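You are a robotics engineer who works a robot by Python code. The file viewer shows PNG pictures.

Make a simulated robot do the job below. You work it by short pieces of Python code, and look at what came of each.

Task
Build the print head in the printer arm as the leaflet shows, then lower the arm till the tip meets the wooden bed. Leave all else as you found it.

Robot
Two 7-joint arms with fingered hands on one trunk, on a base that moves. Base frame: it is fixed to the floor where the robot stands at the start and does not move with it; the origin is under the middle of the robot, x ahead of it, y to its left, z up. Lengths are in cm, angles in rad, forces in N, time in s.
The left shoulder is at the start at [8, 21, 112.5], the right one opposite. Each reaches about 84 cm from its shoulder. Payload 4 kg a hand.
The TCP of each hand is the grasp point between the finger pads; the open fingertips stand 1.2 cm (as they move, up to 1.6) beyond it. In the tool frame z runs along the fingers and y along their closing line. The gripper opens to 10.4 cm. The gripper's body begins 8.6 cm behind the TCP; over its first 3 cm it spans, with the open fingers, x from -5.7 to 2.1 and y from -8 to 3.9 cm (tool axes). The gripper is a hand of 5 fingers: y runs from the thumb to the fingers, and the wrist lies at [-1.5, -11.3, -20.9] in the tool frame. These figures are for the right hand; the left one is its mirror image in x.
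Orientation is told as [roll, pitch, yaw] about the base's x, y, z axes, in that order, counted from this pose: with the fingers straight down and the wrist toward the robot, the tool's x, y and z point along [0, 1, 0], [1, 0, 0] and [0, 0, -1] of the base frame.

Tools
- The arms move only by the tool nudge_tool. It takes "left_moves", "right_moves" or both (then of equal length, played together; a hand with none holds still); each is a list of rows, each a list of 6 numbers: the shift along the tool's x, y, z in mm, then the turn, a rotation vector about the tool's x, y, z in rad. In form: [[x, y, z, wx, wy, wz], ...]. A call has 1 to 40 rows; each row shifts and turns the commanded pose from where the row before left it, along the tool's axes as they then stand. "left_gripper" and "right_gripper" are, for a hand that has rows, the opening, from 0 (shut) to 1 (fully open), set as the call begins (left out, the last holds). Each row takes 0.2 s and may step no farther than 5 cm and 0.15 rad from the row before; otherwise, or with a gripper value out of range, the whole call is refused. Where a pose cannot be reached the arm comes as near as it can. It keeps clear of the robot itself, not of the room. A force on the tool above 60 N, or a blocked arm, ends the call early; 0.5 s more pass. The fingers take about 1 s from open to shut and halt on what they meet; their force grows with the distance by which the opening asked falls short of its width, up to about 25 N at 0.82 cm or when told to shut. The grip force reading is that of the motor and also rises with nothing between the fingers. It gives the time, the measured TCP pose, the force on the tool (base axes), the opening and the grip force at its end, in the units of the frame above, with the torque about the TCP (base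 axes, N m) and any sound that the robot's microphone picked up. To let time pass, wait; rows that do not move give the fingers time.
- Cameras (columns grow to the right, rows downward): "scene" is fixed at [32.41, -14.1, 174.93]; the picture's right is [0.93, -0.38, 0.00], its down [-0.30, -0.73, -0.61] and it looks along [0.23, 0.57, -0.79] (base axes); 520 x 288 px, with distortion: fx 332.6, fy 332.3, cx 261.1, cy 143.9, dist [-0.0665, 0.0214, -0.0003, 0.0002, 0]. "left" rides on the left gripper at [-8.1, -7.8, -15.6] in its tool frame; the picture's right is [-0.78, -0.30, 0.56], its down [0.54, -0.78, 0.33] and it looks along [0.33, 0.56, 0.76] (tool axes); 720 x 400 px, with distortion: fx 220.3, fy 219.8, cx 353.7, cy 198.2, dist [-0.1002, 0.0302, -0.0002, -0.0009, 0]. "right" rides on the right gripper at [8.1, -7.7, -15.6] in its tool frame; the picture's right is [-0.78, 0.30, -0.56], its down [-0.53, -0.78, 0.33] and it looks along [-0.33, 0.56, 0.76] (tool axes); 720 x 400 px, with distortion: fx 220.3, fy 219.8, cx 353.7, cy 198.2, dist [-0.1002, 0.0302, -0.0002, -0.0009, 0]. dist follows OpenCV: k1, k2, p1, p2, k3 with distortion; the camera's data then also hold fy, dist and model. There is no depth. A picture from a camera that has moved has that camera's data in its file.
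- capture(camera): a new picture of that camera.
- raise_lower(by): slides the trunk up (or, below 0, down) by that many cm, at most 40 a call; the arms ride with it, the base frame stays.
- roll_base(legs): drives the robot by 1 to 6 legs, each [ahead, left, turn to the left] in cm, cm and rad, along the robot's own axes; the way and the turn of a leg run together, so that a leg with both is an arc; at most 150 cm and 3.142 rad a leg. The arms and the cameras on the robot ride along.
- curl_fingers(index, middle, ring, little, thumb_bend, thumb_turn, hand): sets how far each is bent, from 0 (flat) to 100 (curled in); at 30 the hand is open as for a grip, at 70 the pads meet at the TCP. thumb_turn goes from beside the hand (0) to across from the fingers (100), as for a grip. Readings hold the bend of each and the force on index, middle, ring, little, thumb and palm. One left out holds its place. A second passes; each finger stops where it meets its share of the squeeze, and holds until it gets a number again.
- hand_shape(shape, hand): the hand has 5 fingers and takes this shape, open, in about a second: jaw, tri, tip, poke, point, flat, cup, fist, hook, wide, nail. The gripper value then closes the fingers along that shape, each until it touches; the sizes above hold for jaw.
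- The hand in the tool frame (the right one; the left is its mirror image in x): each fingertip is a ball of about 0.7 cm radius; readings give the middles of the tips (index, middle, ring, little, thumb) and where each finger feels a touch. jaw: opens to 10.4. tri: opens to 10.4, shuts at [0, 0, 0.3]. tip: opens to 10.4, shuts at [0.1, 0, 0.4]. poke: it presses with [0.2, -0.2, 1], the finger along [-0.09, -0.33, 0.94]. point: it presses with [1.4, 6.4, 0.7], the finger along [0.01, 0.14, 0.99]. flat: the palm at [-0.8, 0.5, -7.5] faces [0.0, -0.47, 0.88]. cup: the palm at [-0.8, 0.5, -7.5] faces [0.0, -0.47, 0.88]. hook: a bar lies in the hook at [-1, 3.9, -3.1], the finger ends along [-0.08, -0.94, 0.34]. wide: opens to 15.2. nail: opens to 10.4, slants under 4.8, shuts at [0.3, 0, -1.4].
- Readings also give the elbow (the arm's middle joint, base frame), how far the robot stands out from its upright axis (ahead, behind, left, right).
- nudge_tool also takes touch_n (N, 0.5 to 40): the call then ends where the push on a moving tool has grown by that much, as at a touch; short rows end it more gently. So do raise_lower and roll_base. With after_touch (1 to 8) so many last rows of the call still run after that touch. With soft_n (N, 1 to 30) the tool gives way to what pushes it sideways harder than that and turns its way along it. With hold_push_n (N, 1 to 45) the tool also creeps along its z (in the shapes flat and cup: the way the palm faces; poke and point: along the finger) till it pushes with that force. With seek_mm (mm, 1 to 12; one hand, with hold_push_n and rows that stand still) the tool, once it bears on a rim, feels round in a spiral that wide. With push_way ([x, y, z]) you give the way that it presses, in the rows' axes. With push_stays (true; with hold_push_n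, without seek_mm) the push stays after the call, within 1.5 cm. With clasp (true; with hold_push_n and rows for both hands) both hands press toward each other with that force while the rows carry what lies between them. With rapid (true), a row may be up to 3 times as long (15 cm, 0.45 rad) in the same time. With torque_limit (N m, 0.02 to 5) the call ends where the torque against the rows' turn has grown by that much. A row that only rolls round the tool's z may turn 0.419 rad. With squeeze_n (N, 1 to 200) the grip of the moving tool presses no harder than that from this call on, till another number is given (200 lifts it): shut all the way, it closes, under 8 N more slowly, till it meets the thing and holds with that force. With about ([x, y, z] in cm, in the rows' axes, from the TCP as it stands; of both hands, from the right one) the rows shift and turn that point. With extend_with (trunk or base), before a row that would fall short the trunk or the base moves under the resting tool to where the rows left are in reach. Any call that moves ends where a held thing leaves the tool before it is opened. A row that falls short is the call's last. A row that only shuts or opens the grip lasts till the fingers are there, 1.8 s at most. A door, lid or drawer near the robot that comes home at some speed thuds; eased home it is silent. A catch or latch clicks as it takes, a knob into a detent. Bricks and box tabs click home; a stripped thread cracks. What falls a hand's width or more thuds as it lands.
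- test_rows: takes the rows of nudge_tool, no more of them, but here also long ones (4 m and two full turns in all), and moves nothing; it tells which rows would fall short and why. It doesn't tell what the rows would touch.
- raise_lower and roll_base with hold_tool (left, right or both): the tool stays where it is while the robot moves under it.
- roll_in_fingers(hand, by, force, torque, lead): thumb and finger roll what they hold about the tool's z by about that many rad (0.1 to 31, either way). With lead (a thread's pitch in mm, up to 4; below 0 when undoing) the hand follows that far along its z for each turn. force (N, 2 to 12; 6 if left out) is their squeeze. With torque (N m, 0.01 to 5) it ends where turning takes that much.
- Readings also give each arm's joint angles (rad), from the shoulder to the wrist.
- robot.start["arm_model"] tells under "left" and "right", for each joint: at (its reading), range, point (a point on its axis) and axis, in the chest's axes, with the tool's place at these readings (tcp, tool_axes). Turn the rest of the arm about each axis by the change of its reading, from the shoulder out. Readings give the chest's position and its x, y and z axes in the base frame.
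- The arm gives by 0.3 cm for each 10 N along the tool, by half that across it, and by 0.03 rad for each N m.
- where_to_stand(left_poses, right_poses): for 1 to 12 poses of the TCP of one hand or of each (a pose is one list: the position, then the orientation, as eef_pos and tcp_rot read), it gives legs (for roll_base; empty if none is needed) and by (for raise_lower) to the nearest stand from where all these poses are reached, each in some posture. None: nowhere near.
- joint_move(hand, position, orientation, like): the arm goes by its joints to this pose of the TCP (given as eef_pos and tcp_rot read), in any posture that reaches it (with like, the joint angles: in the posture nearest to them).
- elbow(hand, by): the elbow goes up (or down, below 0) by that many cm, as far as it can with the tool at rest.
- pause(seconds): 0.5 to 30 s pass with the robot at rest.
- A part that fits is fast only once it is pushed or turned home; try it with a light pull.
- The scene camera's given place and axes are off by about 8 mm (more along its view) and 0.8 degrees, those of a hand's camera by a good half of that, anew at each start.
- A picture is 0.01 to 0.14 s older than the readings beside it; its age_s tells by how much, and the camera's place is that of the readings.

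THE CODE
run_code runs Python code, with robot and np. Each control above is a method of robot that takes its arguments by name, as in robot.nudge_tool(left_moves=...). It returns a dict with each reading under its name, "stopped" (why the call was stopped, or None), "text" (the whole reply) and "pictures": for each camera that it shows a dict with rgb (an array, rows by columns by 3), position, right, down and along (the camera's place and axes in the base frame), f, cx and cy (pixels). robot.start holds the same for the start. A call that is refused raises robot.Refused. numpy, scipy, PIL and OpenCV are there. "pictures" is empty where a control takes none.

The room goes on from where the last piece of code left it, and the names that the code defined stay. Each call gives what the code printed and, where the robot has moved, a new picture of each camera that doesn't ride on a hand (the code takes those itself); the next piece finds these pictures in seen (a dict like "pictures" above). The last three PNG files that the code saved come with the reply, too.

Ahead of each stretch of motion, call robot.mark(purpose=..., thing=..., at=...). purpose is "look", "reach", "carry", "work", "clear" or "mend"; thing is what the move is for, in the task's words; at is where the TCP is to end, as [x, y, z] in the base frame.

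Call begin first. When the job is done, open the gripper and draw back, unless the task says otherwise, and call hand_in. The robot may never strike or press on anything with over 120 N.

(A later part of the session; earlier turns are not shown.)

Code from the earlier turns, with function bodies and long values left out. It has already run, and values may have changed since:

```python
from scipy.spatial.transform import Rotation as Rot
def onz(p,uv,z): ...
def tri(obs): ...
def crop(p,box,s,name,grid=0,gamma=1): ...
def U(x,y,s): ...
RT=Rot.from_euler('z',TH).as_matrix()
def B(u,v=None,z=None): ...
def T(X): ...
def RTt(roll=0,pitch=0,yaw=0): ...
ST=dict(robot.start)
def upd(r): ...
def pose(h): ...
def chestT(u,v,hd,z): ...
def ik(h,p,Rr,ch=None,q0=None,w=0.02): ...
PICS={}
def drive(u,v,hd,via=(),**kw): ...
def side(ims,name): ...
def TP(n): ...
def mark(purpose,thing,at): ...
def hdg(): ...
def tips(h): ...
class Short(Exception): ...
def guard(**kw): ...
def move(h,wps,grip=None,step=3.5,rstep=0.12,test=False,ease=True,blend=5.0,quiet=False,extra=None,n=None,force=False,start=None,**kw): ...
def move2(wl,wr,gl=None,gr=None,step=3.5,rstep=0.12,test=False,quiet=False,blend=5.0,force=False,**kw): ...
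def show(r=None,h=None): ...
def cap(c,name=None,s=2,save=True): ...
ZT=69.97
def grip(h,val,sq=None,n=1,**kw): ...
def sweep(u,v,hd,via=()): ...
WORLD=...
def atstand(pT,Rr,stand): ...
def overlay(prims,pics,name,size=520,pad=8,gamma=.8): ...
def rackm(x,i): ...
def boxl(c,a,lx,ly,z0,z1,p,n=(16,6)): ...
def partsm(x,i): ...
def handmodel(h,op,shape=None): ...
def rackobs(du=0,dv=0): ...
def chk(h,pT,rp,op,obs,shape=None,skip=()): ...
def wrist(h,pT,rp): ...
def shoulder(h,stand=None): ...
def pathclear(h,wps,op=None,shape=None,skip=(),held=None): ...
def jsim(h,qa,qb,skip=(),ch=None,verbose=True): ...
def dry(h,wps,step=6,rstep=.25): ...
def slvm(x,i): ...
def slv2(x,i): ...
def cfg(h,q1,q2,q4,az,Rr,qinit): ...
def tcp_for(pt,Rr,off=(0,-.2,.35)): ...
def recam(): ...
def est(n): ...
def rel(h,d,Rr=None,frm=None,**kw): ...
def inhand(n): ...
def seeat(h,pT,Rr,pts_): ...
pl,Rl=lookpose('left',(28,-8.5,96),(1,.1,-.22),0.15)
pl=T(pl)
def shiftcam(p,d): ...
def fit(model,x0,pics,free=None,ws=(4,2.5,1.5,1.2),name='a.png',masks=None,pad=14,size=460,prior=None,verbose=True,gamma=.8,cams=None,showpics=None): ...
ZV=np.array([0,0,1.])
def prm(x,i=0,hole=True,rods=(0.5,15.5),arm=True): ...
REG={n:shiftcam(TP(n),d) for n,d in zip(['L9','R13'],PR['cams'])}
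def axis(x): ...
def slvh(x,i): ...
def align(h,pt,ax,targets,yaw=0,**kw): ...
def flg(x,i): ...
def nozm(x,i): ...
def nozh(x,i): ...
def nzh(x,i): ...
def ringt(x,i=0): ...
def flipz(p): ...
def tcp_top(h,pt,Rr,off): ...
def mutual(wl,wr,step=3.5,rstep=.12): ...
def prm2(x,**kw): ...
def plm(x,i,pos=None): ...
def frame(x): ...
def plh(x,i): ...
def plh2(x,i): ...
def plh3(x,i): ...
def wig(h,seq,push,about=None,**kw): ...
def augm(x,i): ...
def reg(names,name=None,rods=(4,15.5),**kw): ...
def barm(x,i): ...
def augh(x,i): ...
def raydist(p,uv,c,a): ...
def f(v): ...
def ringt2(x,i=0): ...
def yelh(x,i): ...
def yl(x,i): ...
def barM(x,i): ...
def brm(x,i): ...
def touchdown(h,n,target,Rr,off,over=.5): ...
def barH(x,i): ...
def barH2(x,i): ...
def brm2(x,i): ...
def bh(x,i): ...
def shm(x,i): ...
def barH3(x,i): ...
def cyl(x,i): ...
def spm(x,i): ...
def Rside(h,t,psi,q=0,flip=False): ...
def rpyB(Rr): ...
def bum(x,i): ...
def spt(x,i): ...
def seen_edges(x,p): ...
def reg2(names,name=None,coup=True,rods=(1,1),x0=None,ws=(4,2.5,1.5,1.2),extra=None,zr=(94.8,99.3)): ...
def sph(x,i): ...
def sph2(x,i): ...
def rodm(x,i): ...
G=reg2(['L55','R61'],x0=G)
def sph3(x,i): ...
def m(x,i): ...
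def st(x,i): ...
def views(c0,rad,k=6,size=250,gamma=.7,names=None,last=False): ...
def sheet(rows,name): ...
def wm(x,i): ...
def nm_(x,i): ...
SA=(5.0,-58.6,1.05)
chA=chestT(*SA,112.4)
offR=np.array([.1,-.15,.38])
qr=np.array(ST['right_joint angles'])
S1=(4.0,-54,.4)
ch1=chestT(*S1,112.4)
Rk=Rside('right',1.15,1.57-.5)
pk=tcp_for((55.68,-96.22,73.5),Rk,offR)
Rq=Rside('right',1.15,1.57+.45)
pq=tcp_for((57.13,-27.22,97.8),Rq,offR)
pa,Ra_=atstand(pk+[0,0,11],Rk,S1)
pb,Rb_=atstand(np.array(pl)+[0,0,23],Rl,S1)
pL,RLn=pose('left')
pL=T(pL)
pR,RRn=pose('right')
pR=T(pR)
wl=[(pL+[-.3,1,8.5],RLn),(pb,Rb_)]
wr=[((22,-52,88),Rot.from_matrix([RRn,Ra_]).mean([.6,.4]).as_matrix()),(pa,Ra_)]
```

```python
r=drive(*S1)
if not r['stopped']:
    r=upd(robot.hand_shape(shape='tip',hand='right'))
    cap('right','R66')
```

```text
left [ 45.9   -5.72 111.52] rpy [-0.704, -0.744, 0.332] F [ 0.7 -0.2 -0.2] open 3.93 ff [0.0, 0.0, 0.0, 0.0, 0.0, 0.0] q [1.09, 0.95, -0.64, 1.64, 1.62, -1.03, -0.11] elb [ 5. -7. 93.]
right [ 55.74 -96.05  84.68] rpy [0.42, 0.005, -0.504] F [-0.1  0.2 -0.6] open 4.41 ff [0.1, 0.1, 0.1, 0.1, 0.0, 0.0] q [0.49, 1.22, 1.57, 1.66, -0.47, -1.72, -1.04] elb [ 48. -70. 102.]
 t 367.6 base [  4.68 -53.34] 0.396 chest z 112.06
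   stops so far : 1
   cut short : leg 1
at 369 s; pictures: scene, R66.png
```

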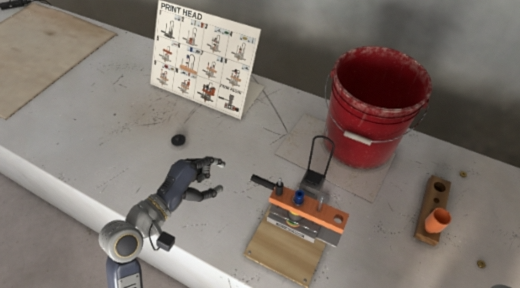

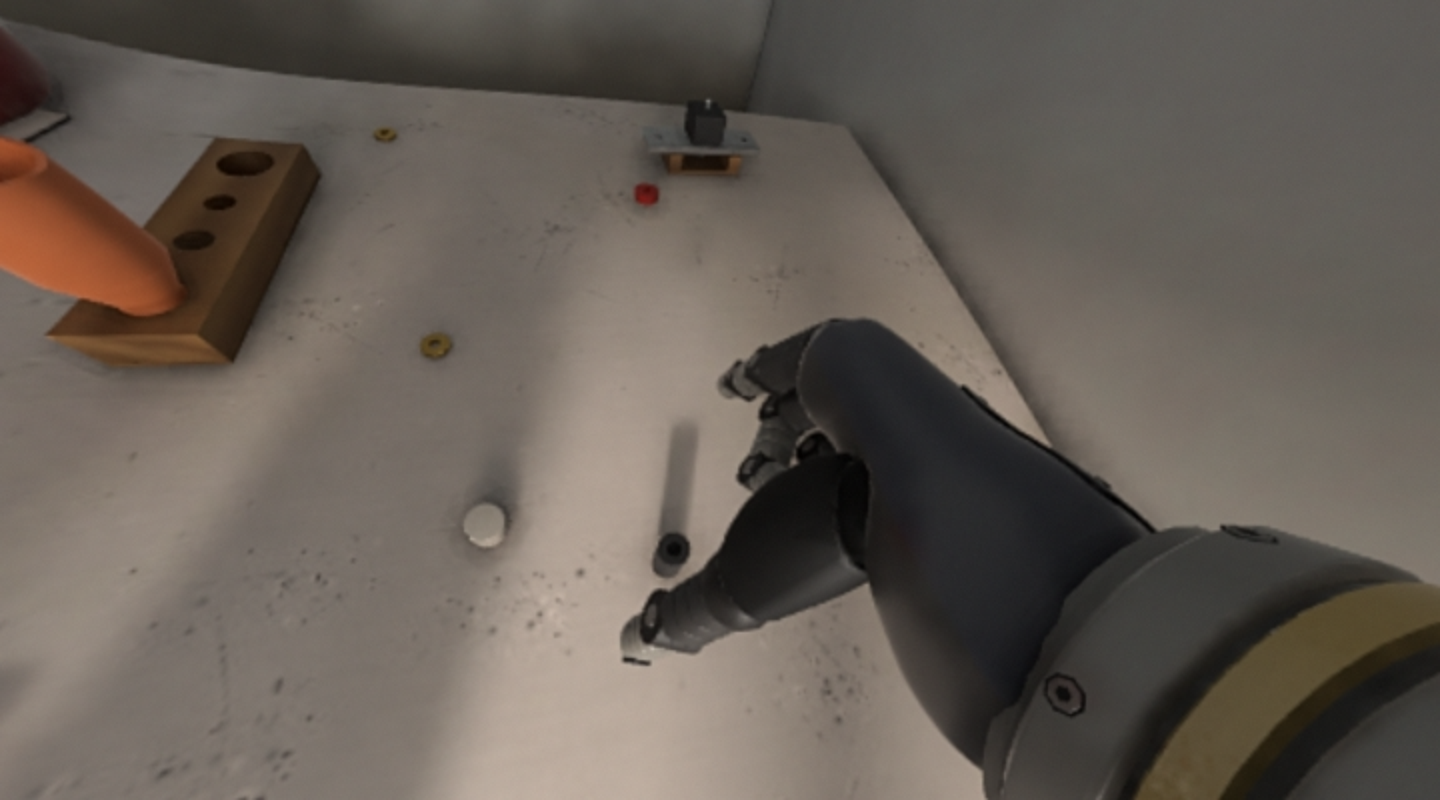

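```python
def spf(x,i):
    c0=(x['u'],x['v'],ZT);c1=(x['u'],x['v'],ZT+4.28)
    return [('circ',c1,.95,'far'),('circ',c1,.42,'full'),('circ',c0,.95,'near'),('side',c0,c1,.95)]
c=onz(TP('R66'),U(674,548,2),ZT+4.28);print(c)
x=fit(spf,dict(u=c[0],v=c[1]),['R66'],ws=(2,1.5,1.2))
pe,Re=est('R66');d=tcp_for((x['u'],x['v'],73.5),Re,offR)-pe;print(d)
pR=T(pose('right')[0]);pL=T(pose('left')[0])
pathclear('left',[(pl,Rl)])
r=move2([(pl,Rl)],[(pR+d+[0,0,5],None),(pR+d,None)],gr=.42,step=2.5)
cap('right','R67',save=False);cap('left','L59')
x=fit(spf,x,['R67'],ws=(3,2,1.5,1.2),name='a.png',size=700,pad=30,gamma=.6)
pe,Re=est('R67');print(np.array(ST['right_fingertips'])[[0,4]],'spacer in tool',Re.T@(B(x['u'],x['v'],73.5)-B(pe)))
```

```text
[ 55.8  -96.04  74.25]
u 55.76±0.01, v -96.01±0.01 | med 0.23 px
[  0.    -0.36 -10.89]
clearance (cm, at share of path): {}
left [45.54 -6.08 88.49] rpy [-0.697, -0.739, 0.338] F [0.8 0.1 0.4] open 3.93 ff [0.1, 0.0, 0.0, 0.0, 0.1, 0.0] q [1.16, 0.43, -0.72, 1.44, 1.68, -1.04, -0.82] elb [  3. -20.  84.]
right [ 55.74 -96.37  73.85] rpy [0.42, 0.005, -0.504] F [ 0.4 -0.9 -0.3] open 4.31 ff [0.0, 0.0, 0.0, 0.0, 0.0, 0.0] q [0.51, 1.04, 1.74, 1.47, -0.3, -1.51, -1.14] elb [ 46. -70.  97.]
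 t 371.2 base [  4.68 -53.34] 0.396 chest z 112.08
   stops so far : 1
u 55.71±0.01, v -96.06±0.01 | med 0.37 px
[[-0.02  2.77  0.41]
 [ 0.03 -3.    0.25]] spacer in tool [ 0.09 -0.17  0.36]
at 371 s; pictures: scene, L59.png, a.png
```

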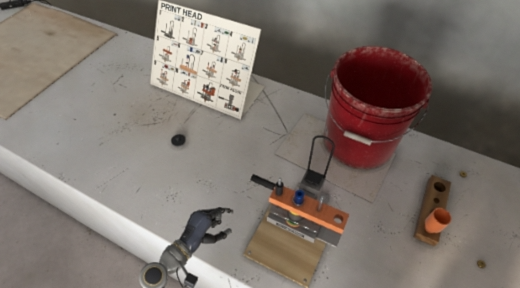

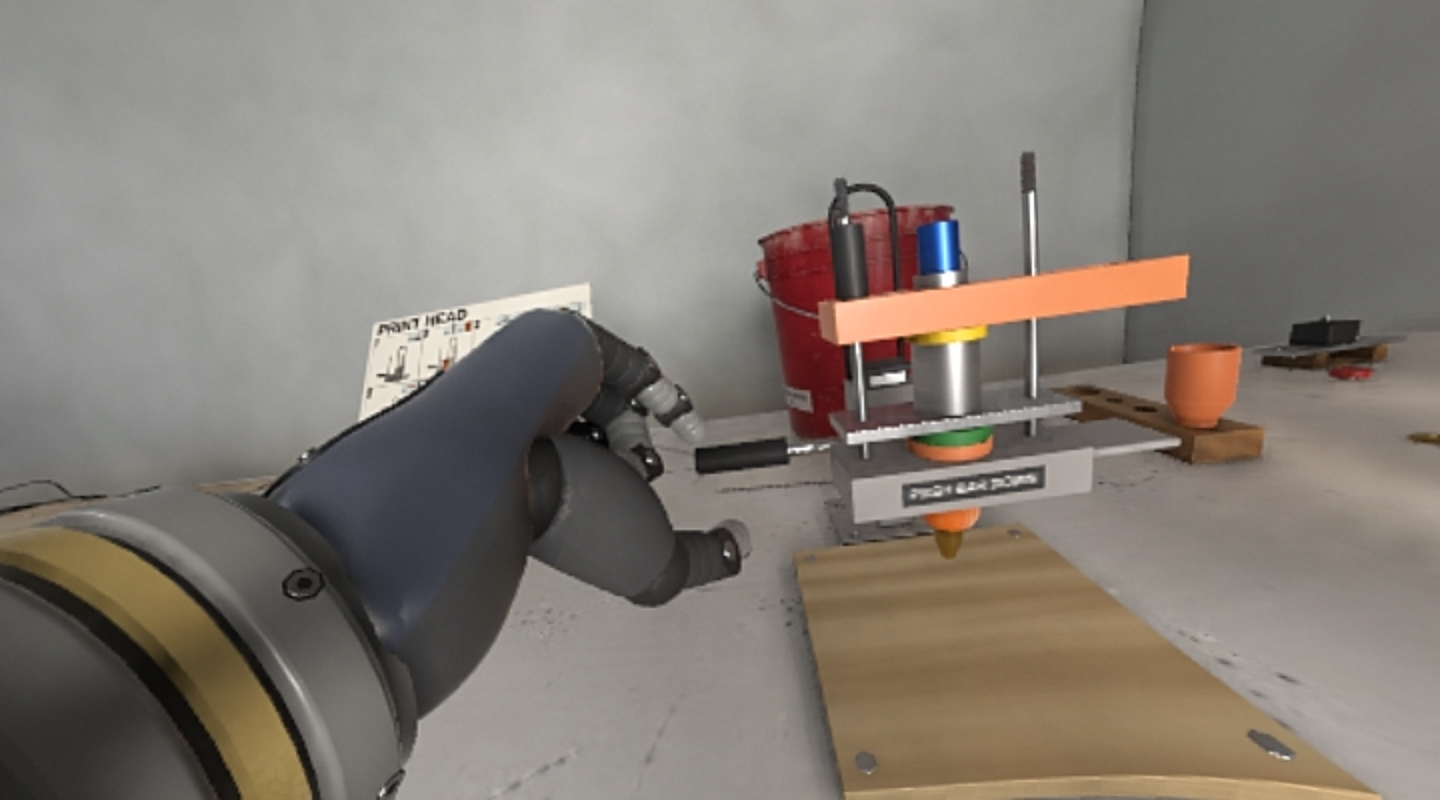

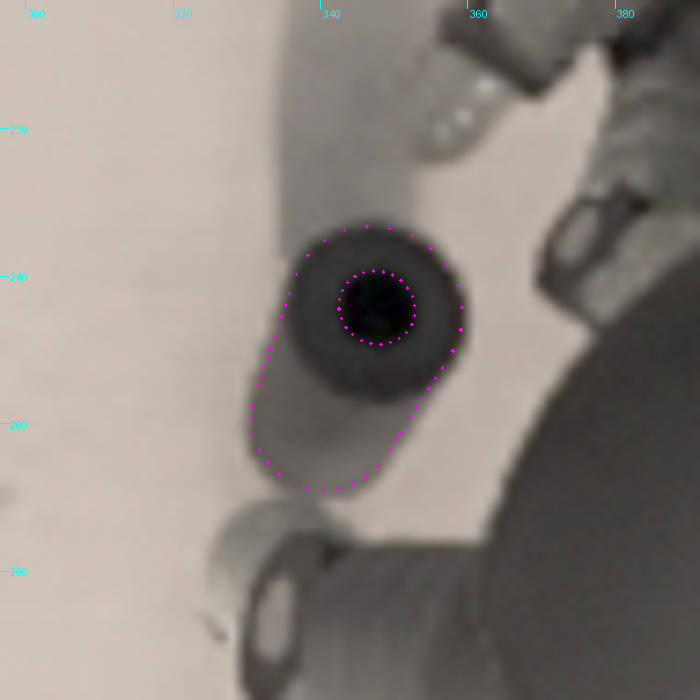

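```python
r=grip('right',0,sq=6.5,n=2)
cap('right','R68',save=False)
assert .9<ST['right_opening']<2
pe,Re=est('R68');x2=fit(spf,x,['R68'],ws=(2,1.5,1.2));offS=Re.T@(B(x2['u'],x2['v'],ZT)-B(pe));axS=Re.T@ZV;print(offS)
held=np.array([np.r_[offS+axS*k,.95,0] for k in(1,2,3)])
WORLD.pop('sp2');mark('carry','near black spacer',pq)
tg=tcp_for((57.12,-27.25,102.9),Rq,offS);pR=T(pose('right')[0])
wps=[(pR+[0,0,9],Rk),((55,-60,103),Rside('right',1.15,1.57)),(tg+[-.5,-5,3],Rq),(tg,Rq)]
c=pathclear('right',wps,op=1.9,shape='tip',held=held,skip=('table',));print(dry('right',wps))
if c>.5:
    r=move('right',wps,step=3.2)
    cap('left','L60',save=False);cap('right','R69',save=False)
    side([crop(PICS['L60'],(420,10,620,210),4,'/tmp/x.jpg',gamma=.8,grid=20),crop(PICS['R69'],(220,160,420,360),4,'/tmp/x.jpg',gamma=.7,grid=20)],'a.png')
```

```text
right [ 55.78 -96.29  73.88] rpy [0.42, 0.005, -0.504] F [0.2 0.4 0. ] open 1.51 ff [6.3, 0.0, 0.0, 0.1, 6.2, 0.1] q [0.51, 1.04, 1.74, 1.47, -0.3, -1.51, -1.14] elb [ 46. -70.  97.]
 t 373.4 base [  4.68 -53.34] 0.396 chest z 112.08
   left_mean force : [0.03, 0.01, 0.04]
   right_mean force : [0.0, -0.1, 0.05]
   right_touch : [[0.06, 0.82, 0.34], None, None, None, [-0.04, -1.15, 0.34]]
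   stops so far : 1
   tips [[0.15, 1.22, 0.42], [-0.97, -0.32, -5.4], [-2.36, -0.75, -6.34], [-3.56, -0.78, -6.82], [0.03, -1.67, 0.33]]
u 55.69±0.01, v -96.13±0.01 | med 0.31 px
[-1.46 -0.08  3.55]
clearance (cm, at share of path): {'rodR': (1.0, 1.0)}
(15, 'every row is in reach')
right [ 57.16 -27.27 106.91] rpy [0.424, -0.003, 0.45] F [-0.1 -0.   0. ] open 1.54 ff [5.6, 0.0, 0.0, 0.1, 5.6, 0.1] q [-1.01, 1.67, 1.2, 1.38, -1.0, -1.47, -0.21] elb [ 23. -40. 114.]
 t 380.4 base [  4.68 -53.34] 0.396 chest z 111.9
   right_touch : [[0.12, 0.95, 0.38], None, None, None, [0.1, -0.98, 0.23]]
   stops so far : 1
at 380 s; pictures: scene, a.png
```

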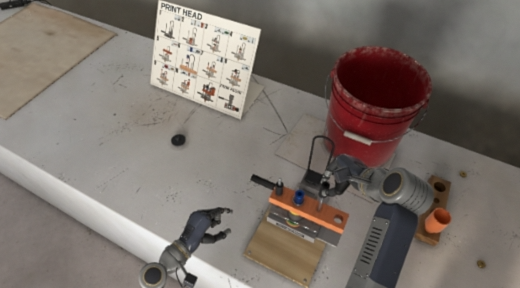

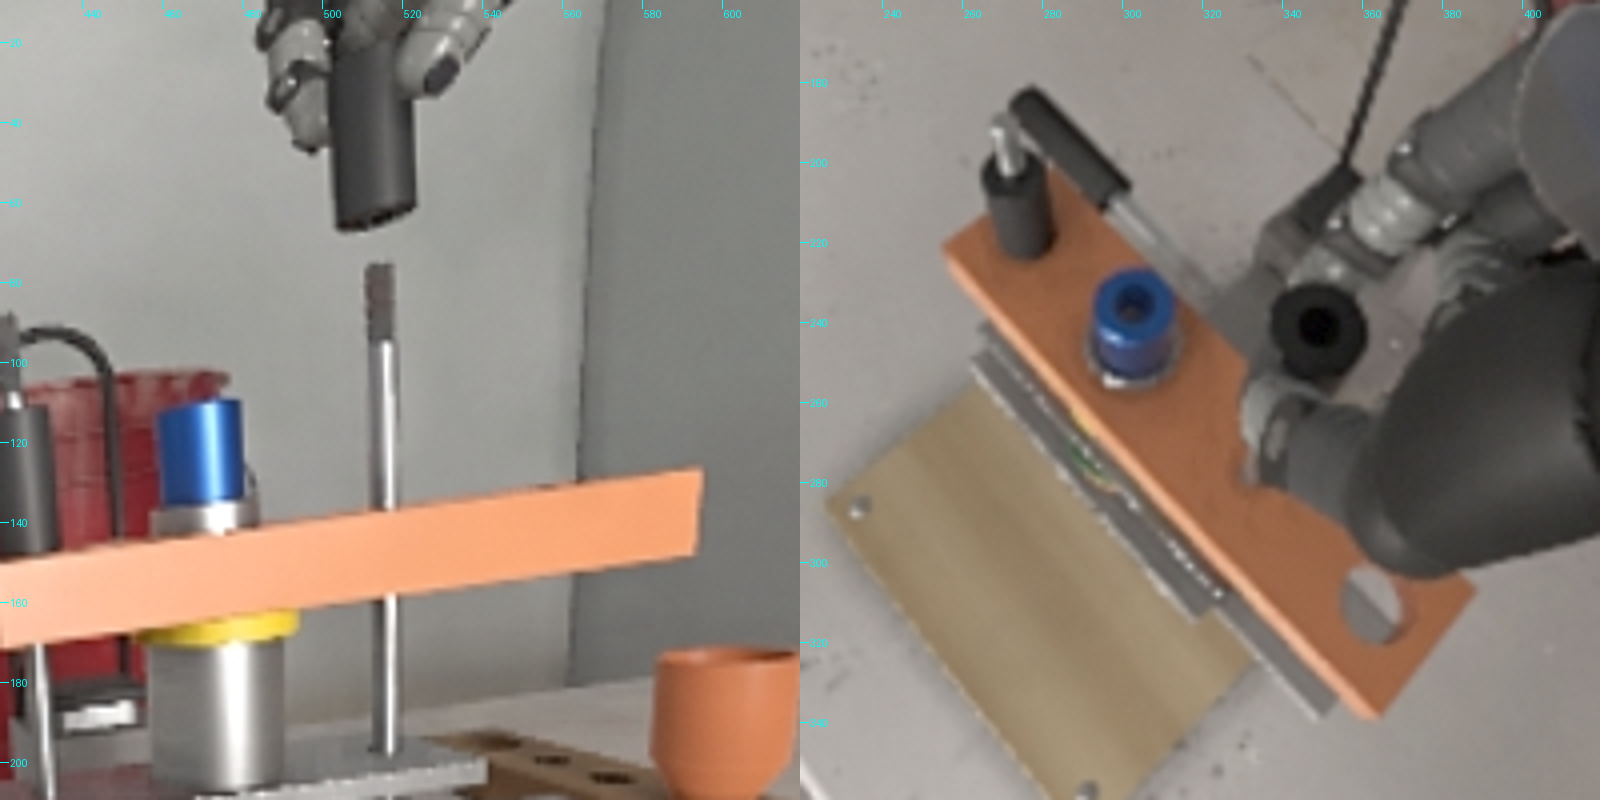

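```python
RR=np.array([57.12,-27.26]);RL=np.array([57.09,-15.66])
def exS(i): return [('side',np.r_[RL,94.5],np.r_[RL,98.5],.97)]
G=reg2(['R69','L60'],x0=G,name='b.png',extra=exS,zr=(95,99.3))
def sph4(x,i):
    z=axis(x);c=np.array([x['u'],x['v'],x['z']]);c1=c+z*4.28
    if i==0: return [('circ',c1,x['r'],'full',z),('circ',c1,x['ri'],'full',z)]
    return [('circ',c,x['r'],'far',z),('side',c,c+z*3,x['r'])]
pe,Re=est('R69');c=T(B(pe)+Re@offS);a=T(Re@axS);print(c,a)
SPH=fit(sph4,dict(u=c[0],v=c[1],z=c[2],tx=a[0],ty=a[1],ri=.42,r=.97),[REG['R69'],REG['L60']],ws=(3,2,1.5,1.2),prior=dict(tx=.015,ty=.015),name='a.png',size=700,pad=16,gamma=.6)
fit(rodm,dict(u=57.12,v=-27.26,r=.33),[REG['L60']],free=['v','r'],ws=(1.5,1.2));print(REG['L60']['position'])
```

```text
u 57.09±0.02, v -21.44±0.02, z 91.83±0.03, a 0.007±0.002, tx 0.029±0.009, ty 0.000±0.003, cu 57.16±0.02, cv -21.42±0.01, cz 98.23±0.02 | med 0.24 px
  cam offsets [[0.12, -0.14, -0.06, 0.2, 0.6, -2.55], [0.05, 0.12, -0.02, 0.93, -2.14, 2.04]]
[ 57.01 -27.09 103.01] [-0.01 -0.01  1.  ]
u 57.13±0.04, v -27.17±0.03, z 103.10±0.02, tx 0.012±0.010, ty 0.009±0.007, ri 0.42±0.01, r 1.01±0.01 | med 0.18 px
v -27.24±0.01, r 0.36±0.01 | med 0.18 px
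[28.23 -8.27 95.49]
at 380 s; pictures: b.png, a.png
```

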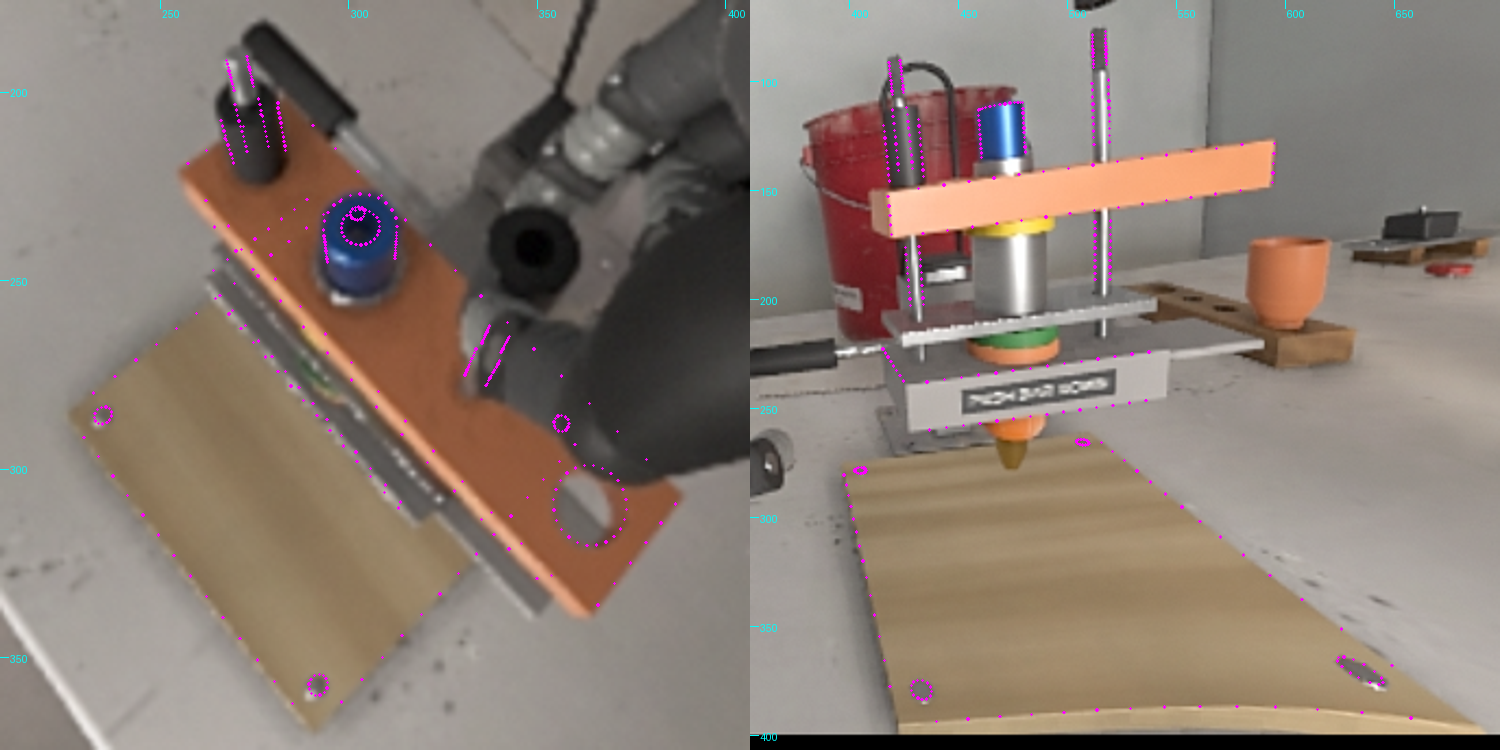

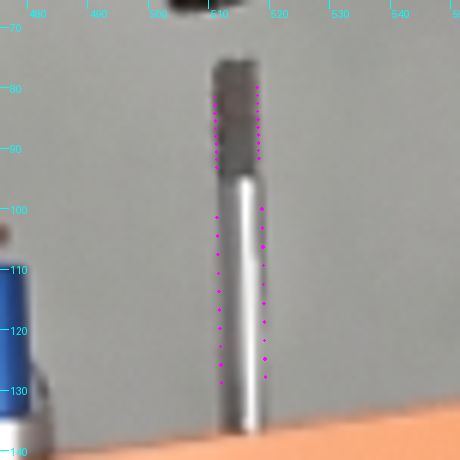

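```python
r=align('right',[57.13,-27.17,103.1],[.008,.006,1],[[57.12,-27.24,102.3],[57.12,-27.24,94.25]],step=.6,touch_n=2.5,ease=False)
cap('left','L61',save=False);cap('right','R70',save=False)
side([crop(PICS['L61'],(450,20,590,160),5,'/tmp/x.jpg',gamma=.7,grid=20),crop(PICS['R70'],(270,180,410,320),5,'/tmp/x.jpg',gamma=.6,grid=20)],'a.png')
```

```text
STOPPED: stopped in row 4 (right hand): the force on the tool changed by as much as was asked; the commanded pose now lies on the row's line, as far along as the tool got
right [ 57.03 -27.38 105.61] rpy [0.422, -0.011, 0.45] F [-0.6  0.1  2.2] open 1.57 ff [6.2, 0.0, 0.0, 0.0, 6.1, 0.0] q [-1.02, 1.64, 1.21, 1.4, -0.97, -1.45, -0.23] elb [ 23. -39. 113.]
 t 381.8 base [  4.68 -53.34] 0.396 chest z 111.89
   right_touch : [[0.05, 0.87, 0.43], None, None, None, [0.1, -1.19, 0.26]]
   stops so far : 1
   stopped in row 4 (right hand) : the force on the tool changed by as much as was asked; the commanded pose now lies on the row's line, as far along as the tool got
at 382 s; pictures: scene, a.png
```

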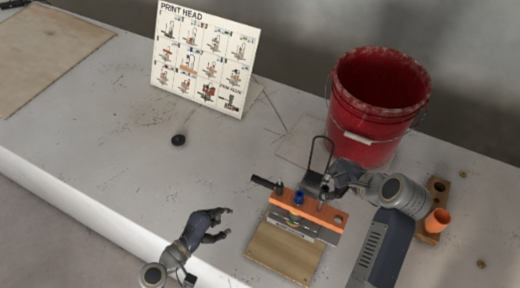

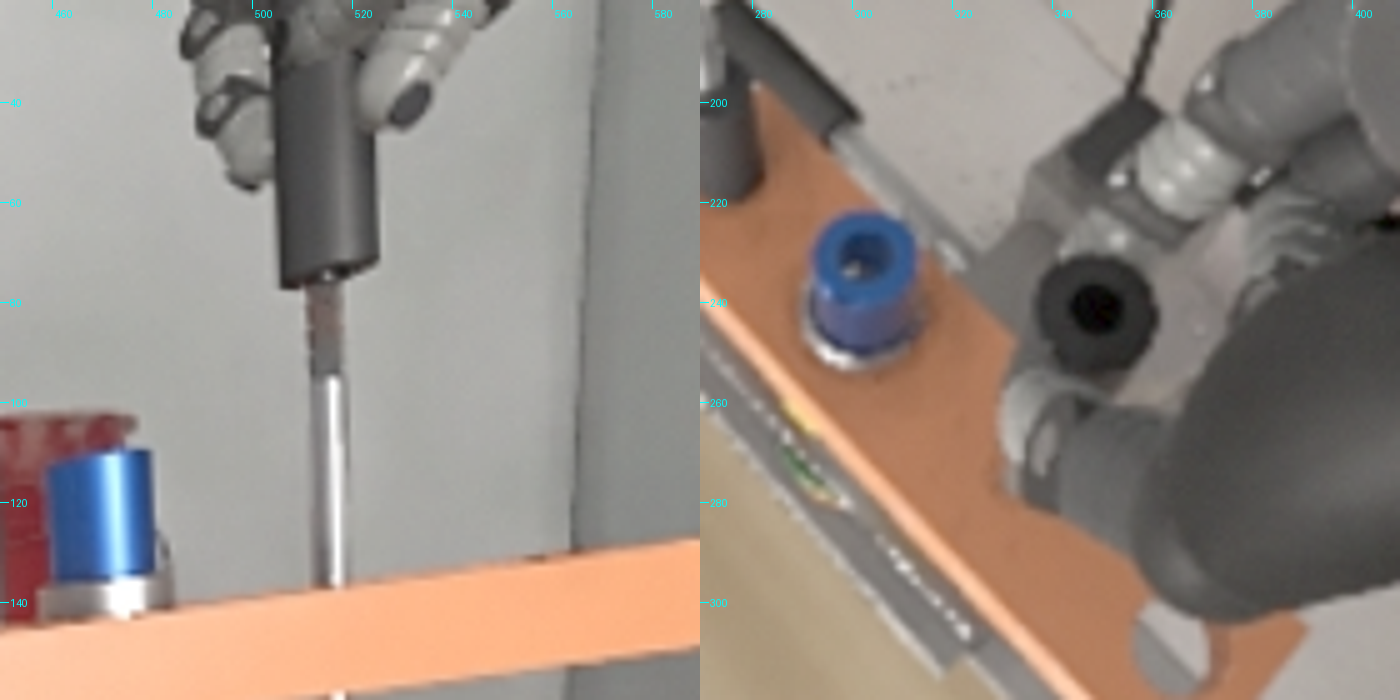

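```python
seq=[(.03,.03,0),(.06,.06,0),(.09,.07,0),(.13,.06,0),(.16,.04,0),(.12,.07,0),(.07,.1,0),(.1,.07,0),(.1,.07,0)]
r=wig('right',seq,1.5)
cap('left','L62',save=False);cap('right','R71',save=False)
side([crop(PICS['L62'],(470,30,560,120),8,'/tmp/x.jpg',gamma=.7,grid=10),crop(PICS['R71'],(270,180,410,320),5,'/tmp/x.jpg',gamma=.6,grid=20)],'a.png')
```

```text
right [ 57.24 -27.3  105.18] rpy [0.422, -0.011, 0.45] F [-0.2  0.3 -0.5] open 1.56 ff [6.0, 0.0, 0.0, 0.0, 6.2, 0.0] q [-1.02, 1.63, 1.21, 1.41, -0.96, -1.45, -0.24] elb [ 23. -40. 113.]
 t 383.9 base [  4.68 -53.34] 0.396 chest z 111.9
   right_touch : [[0.11, 0.91, 0.41], None, None, None, [0.05, -1.18, 0.29]]
   stops so far : 1
  sank 0.43 moment [0.0, -0.03, -0.01]
at 384 s; pictures: scene, a.png
```

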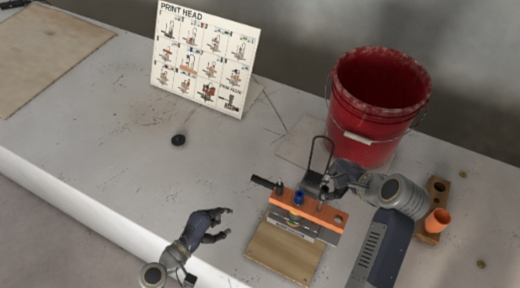

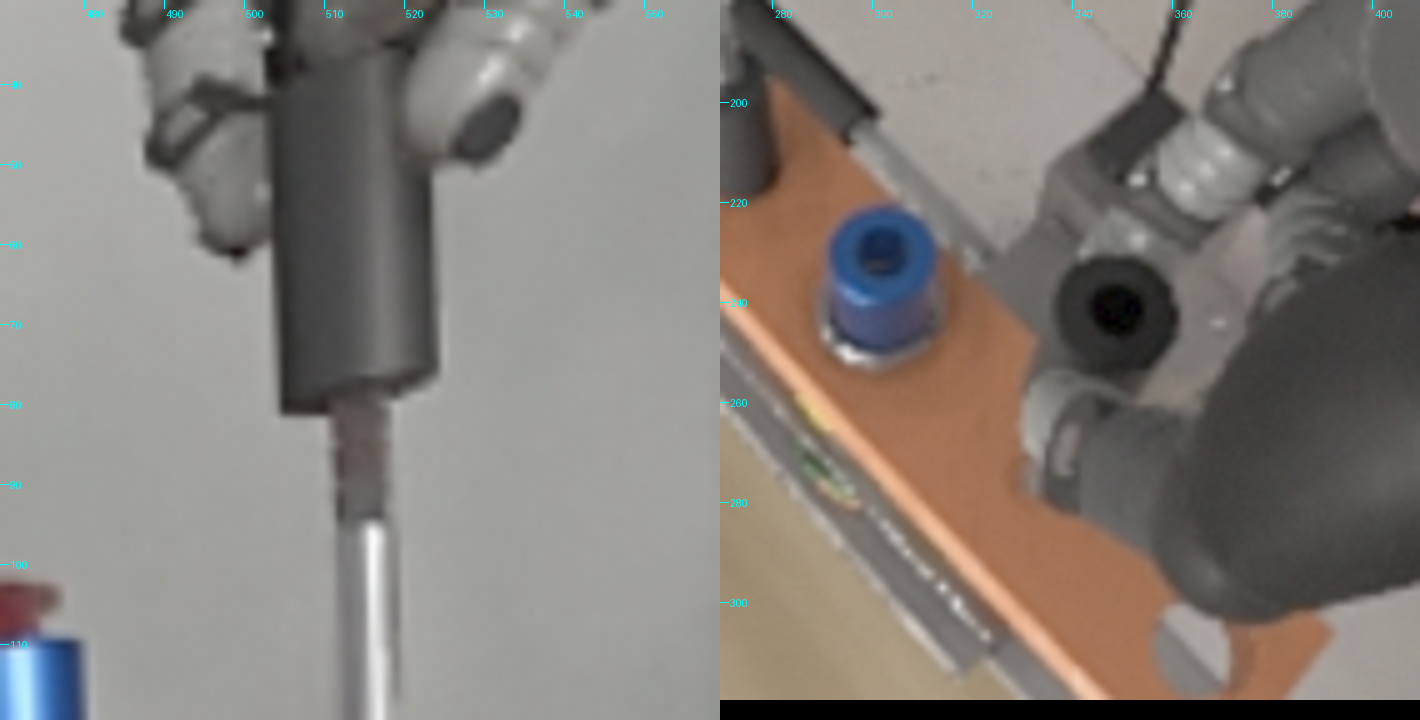

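```python
zt=98.0
r=rel('right',[0,0,zt-.15-T(pose('right')[0])[2]],step=.55,touch_n=3,soft_n=1.5,ease=False)
if r['stopped'] and ST['right_eef_pos'][2]>102:
    seq=[(.06*np.cos(a),.06*np.sin(a),0) for a in np.arange(0,6.3,.9)]+[(0,0,0)]
    r=wig('right',seq,1.5)
    if ST['right_eef_pos'][2]<103.0:
        r=rel('right',[0,0,zt-.15-T(pose('right')[0])[2]],step=.55,touch_n=4,soft_n=1.5,ease=False)
cap('left','L63',save=False);cap('right','R72',save=False)
side([crop(PICS['L63'],(400,40,600,200),4,'/tmp/x.jpg',gamma=.7,grid=20),crop(PICS['R72'],(250,160,410,320),4,'/tmp/x.jpg',gamma=.6,grid=20)],'a.png')
```

```text
STOPPED: stopped in row 14 (right hand): the force on the tool changed by as much as was asked; the commanded pose now lies on the row's line, as far along as the tool got
right [ 57.34 -27.33  98.13] rpy [0.422, -0.011, 0.451] F [ 0.3 -1.7  1.5] open 1.56 ff [6.1, 0.1, 0.1, 0.0, 6.3, 0.0] q [-1.04, 1.48, 1.3, 1.47, -0.83, -1.36, -0.29] elb [ 22. -40. 109.]
 t 387.6 base [  4.68 -53.34] 0.396 chest z 111.89
   right_touch : [[0.12, 0.87, 0.4], None, None, None, [0.09, -1.1, 0.35]]
   stops so far : 1
   stopped in row 14 (right hand) : the force on the tool changed by as much as was asked; the commanded pose now lies on the row's line, as far along as the tool got
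at 388 s; pictures: scene, a.png
```

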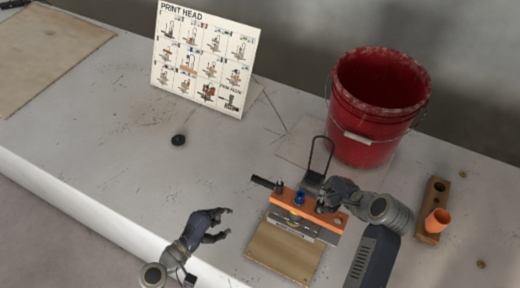

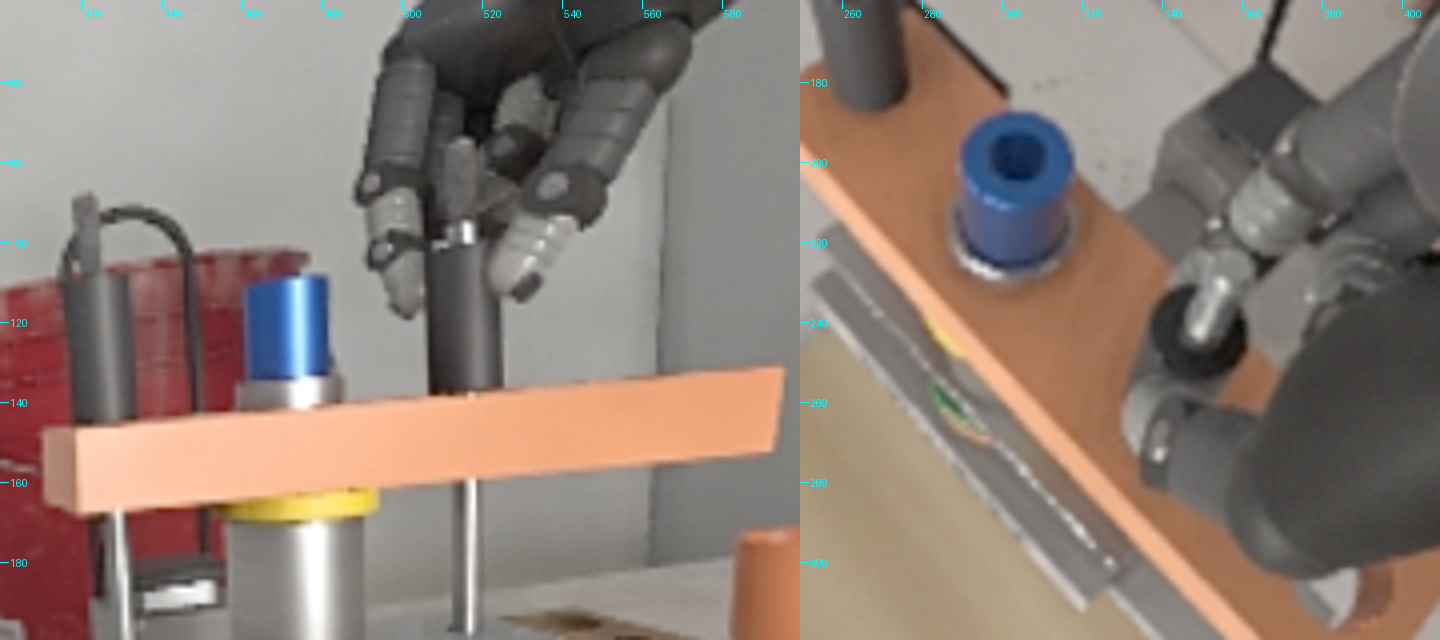

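```python
ims,ns=views((105,-109,75),12,k=8,size=380,gamma=.6);print(ns)
sheet([ims[:4],ims[4:]],'a.png')
crop(PICS['R66'],(310,40,390,110),12,'b.png',gamma=.6,grid=10)
```

```text
['R67', 'R66', 'R4', 'L59', 'L58', 'L54', 'L32', 'R0']
at 388 s; pictures: a.png, b.png
```

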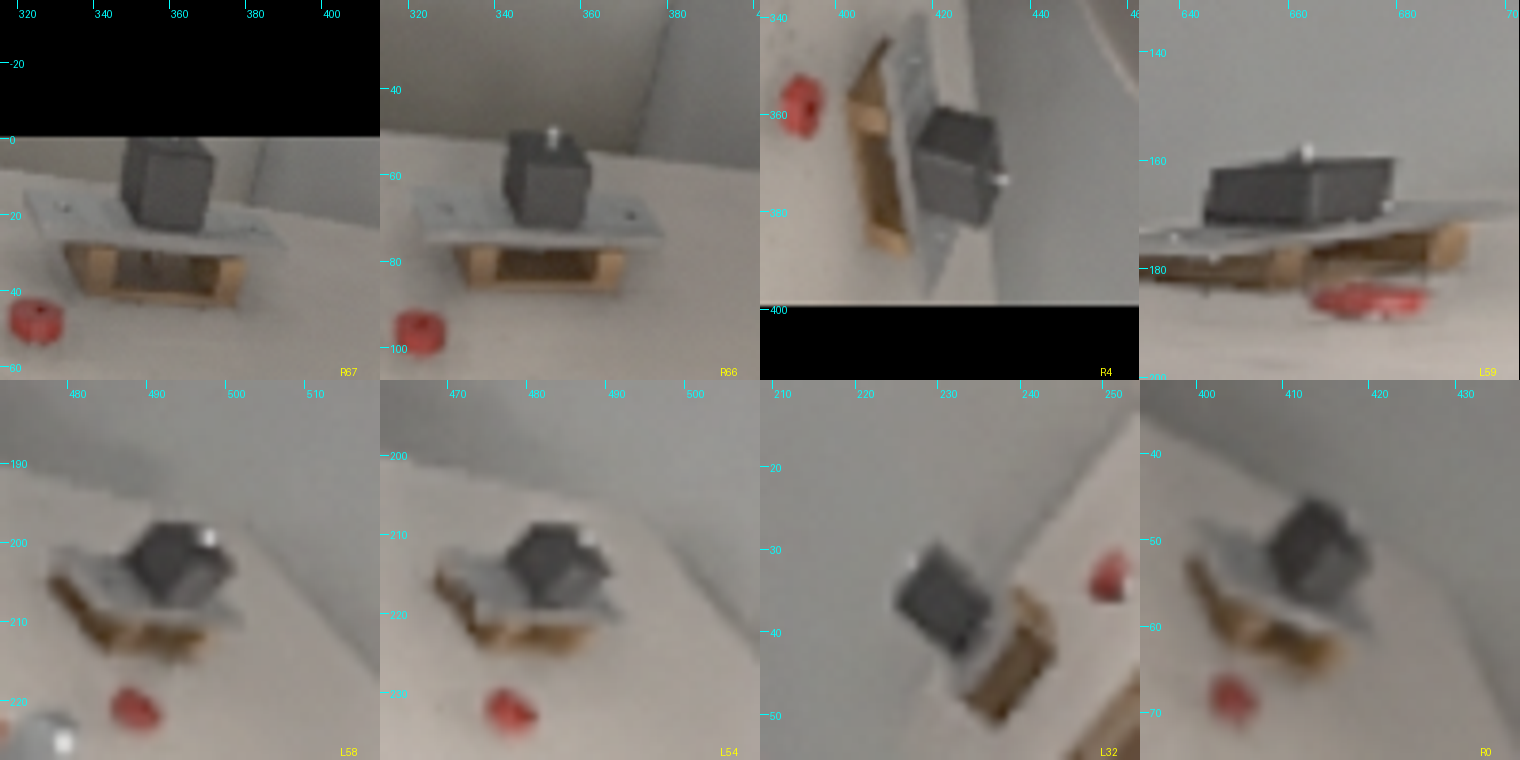

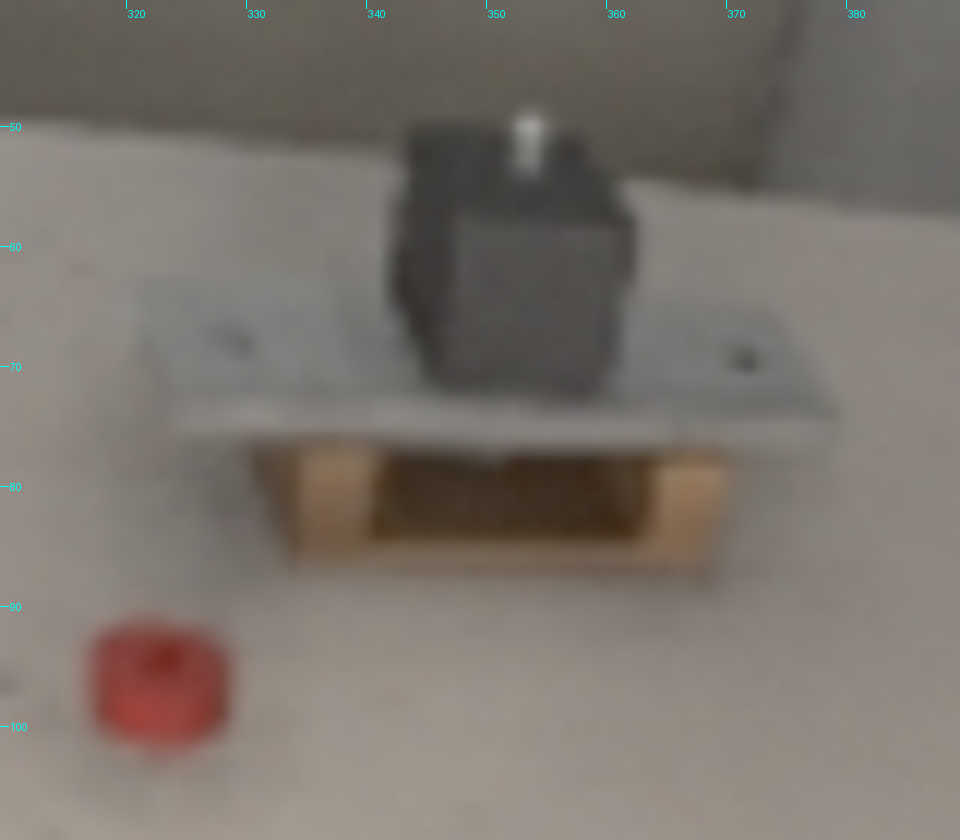

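```python
print(tri([(TP('R66'),(353.6,50)),(TP('R4'),(434,373.5)),(TP('L58'),(498,199.3)),(TP('L59'),(663.5,158.5))]))
def mot(x,i,ps=None):
    p=(ps or MP)[i]['position'];a=x['a'];c=(x['u'],x['v']);f=np.array([np.cos(a),np.sin(a),0]);e=np.array([-f[1],f[0],0]);C=np.r_[c,0]
    pr=boxl(c,a,x['m'],x['m'],x['z1'],x['z2'],p,(6,6))
    pr+=[('line',C+i_*x['m']*f+j*x['m']*e+ZV*x['z1'],C+i_*x['m']*f+j*x['m']*e+ZV*x['z2'],6) for i_,j in[(-1,-1),(1,1),(-1,1)]]
    pr+=boxl(c,a,x['w'],x['l'],x['z1']-x['t'],x['z1'],p,(6,14))
    pr+=[('circ',C+s*5.8*e+ZV*x['z1'],.43,'full') for s in(-1,1)]
    return pr
MP=[TP(n) for n in('R66','R67','R4','L58')]
MO=fit(mot,dict(u=105.3,v=-109.3,a=0,m=2.1,z1=73.8,z2=78,w=2.6,l=7.5,t=.8),MP,ws=(4,2.5,1.5,1.2),cams=(.1,.003),name='a.png',size=380,gamma=.6,prior=dict(a=.1,m=.3,w=.3,l=.3,t=.2))
```

```text
(array([ 105.07, -107.17,   78.01]), array([0.29, 0.13, 0.1 , 0.11]))
u 106.35±0.29, v -109.36±0.17, a 0.059±0.007, m 2.25±0.02, z1 72.95±0.15, z2 76.68±0.14, w 2.44±0.05, l 7.15±0.06, t 0.82±0.04 | med 0.32 px
  cam offsets [[0.03, 0.03, 0.03, -0.08, -2.18, 2.2], [0.01, 0.01, -0.05, 1.06, 2.19, 0.32], [-0.05, -0.04, 0.0, -1.98, 0.52, -4.23], [0.01, -0.0, 0.02, -1.03, -1.32, 1.08]]
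at 388 s; pictures: a.png
```

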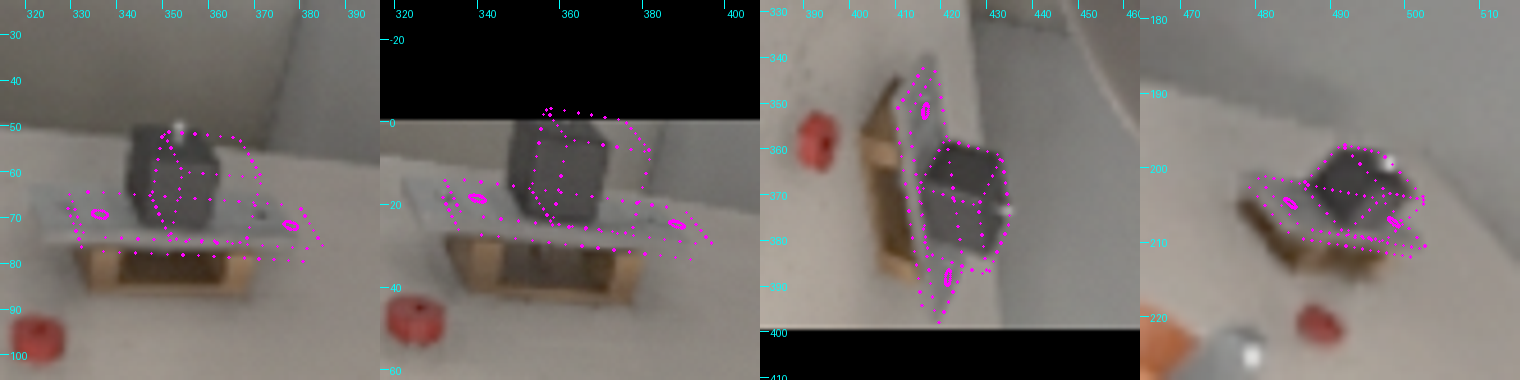

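```python
MO=fit(mot,dict(u=105.0,v=-107.2,a=0,m=2.0,z1=73.3,z2=77.1,w=2.5,l=7.4,t=.7),MP,ws=(2.5,1.5,1.2),cams=(.1,.003),name='a.png',size=380,gamma=.6,prior=dict(a=.1,m=.3,w=.3,l=.3,t=.2))
```

```text
u 105.37±0.21, v -107.35±0.13, a 0.081±0.005, m 1.91±0.01, z1 73.49±0.13, z2 77.11±0.12, w 2.38±0.04, l 7.40±0.04, t 0.89±0.03 | med 0.23 px
  cam offsets [[-0.01, -0.01, -0.01, 0.19, 0.9, -1.01], [0.01, 0.0, 0.0, -1.09, -0.93, 0.34], [0.0, 0.01, -0.01, 0.19, 0.64, 1.04], [0.0, -0.01, 0.01, -0.31, -0.49, -0.18]]
at 388 s; pictures: a.png
```

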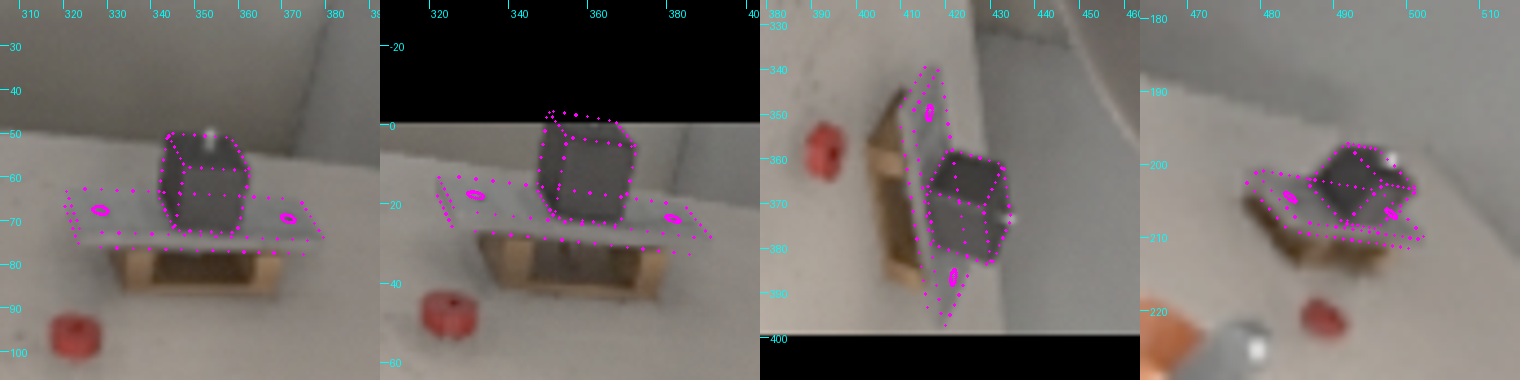

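```python
WORLD['spR']=('c',(57.12,-27.25),1,94.3,98.6)
WORLD['motor']=('b',(103.2,-109.4,73.4),(107.4,-105.2,78.2));WORLD['mplate']=('b',(102.3,-115,70),(108.3,-99.7,73.5))
SM=(7.8,-105,1.2);Rm=RTt(0,-.3,.08);offM=np.array([0,-.2,.35]);pm=tcp_for((105.3,-107.3,75.55),Rm,offM)
print(pm,chk('right',pm,Rm,6,WORLD,'tri'),ik('right',B(pm),Rm,ch=chestT(*SM,101),q0=[1.2,1,1.2,.6,-.3,-1.3,-1]))
pre=pm+[-3.5,0,21];print(ik('right',B(pre),Rm,ch=chestT(*SM,112),q0=[1.2,1,1.2,.6,-.3,-1.3,-1]))
pa,Ra_=atstand(pre,Rm,SM);print(pa)
pR,RRn=pose('right');pR=T(pR)
wr=[(pR+[0,-.5,8.5],RRn),((62,-60,104),Rot.from_matrix([RRn,Ra_]).mean([.65,.35]).as_matrix()),(pa,Ra_)]
c=pathclear('right',wr,op=3.8,shape='tip',skip=('spR',));print(dry('right',wr))
if c>.5:
    mark('clear','near black spacer',pR+[0,0,8.5])
    r=rel('right',[[0,0,.05]],grip=.37,n=3,quiet=True);print(ST['right_opening'])
    mark('reach','motor plate',pm)
    r=move('right',wr,step=4.2)
    cl,um=sweep(*SM,via=[(4.5,-103,1.2)])
    cap('left','L64',save=False);crop(PICS['L64'],(390,50,620,290),3.5,'a.png',gamma=.8)
    if cl>3 and not r['stopped']:
        r=drive(*SM,via=[(4.5,-103,1.2)])
        cap('right','R73')
```

```text
[ 105.39 -107.29   75.94] {'motor': 0.2, 'mplate': 0.4} (array([ 1.17,  1.35,  0.99,  0.26, -0.57, -0.61, -0.48]), np.float64(9.300890662209645e-05), array([  59.37, -102.86,   93.46]), array([  88.54, -110.14,   92.58]))
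(array([ 1.  ,  1.4 ,  0.97,  0.71, -0.53, -0.96, -0.56]), np.float64(2.7037327268716866e-05), array([ 58.78, -97.82, 105.66]), array([  85.04, -110.14,  113.58]))
[  68.31 -122.69   96.94]
clearance (cm, at share of path): {'rodR': (1.4, 0.01)}
(18, 'every row is in reach')
3.72
right [  67.9  -122.68   96.39] rpy [-0.001, -0.299, -0.726] F [-0.   0.6  0.5] open 3.72 ff [0.0, 0.0, 0.0, 0.1, 0.0, 0.1] q [0.95, 1.52, 1.35, 0.71, -0.82, -0.88, -0.7] elb [ 46. -83. 110.]
 t 396.0 base [  4.68 -53.34] 0.396 chest z 111.72
   stops so far : 1
base u range -0.5..7.8 {'arm': 11.2, 'plate': 10.6, 'bar': 9.9}
left [  1.53 -42.92  88.39] rpy [-0.694, -0.737, 1.14] F [-0.4  0.5  0.3] open 3.93 ff [0.0, 0.0, 0.1, 0.0, 0.1, 0.1] q [1.15, 0.44, -0.72, 1.45, 1.68, -1.04, -0.8] elb [-19. -83.  84.]
right [ 100.82 -107.73   96.58] rpy [-0.002, -0.297, 0.076] F [ 0.4  0.7 -0.3] open 3.72 ff [0.0, 0.0, 0.0, 0.0, 0.0, 0.0] q [0.95, 1.52, 1.35, 0.71, -0.82, -0.88, -0.7] elb [ 58. -96. 110.]
 t 400.1 base [   6.94 -104.88] 1.198 chest z 111.87
   stops so far : 1
at 400 s; pictures: scene, a.png, R73.png
```

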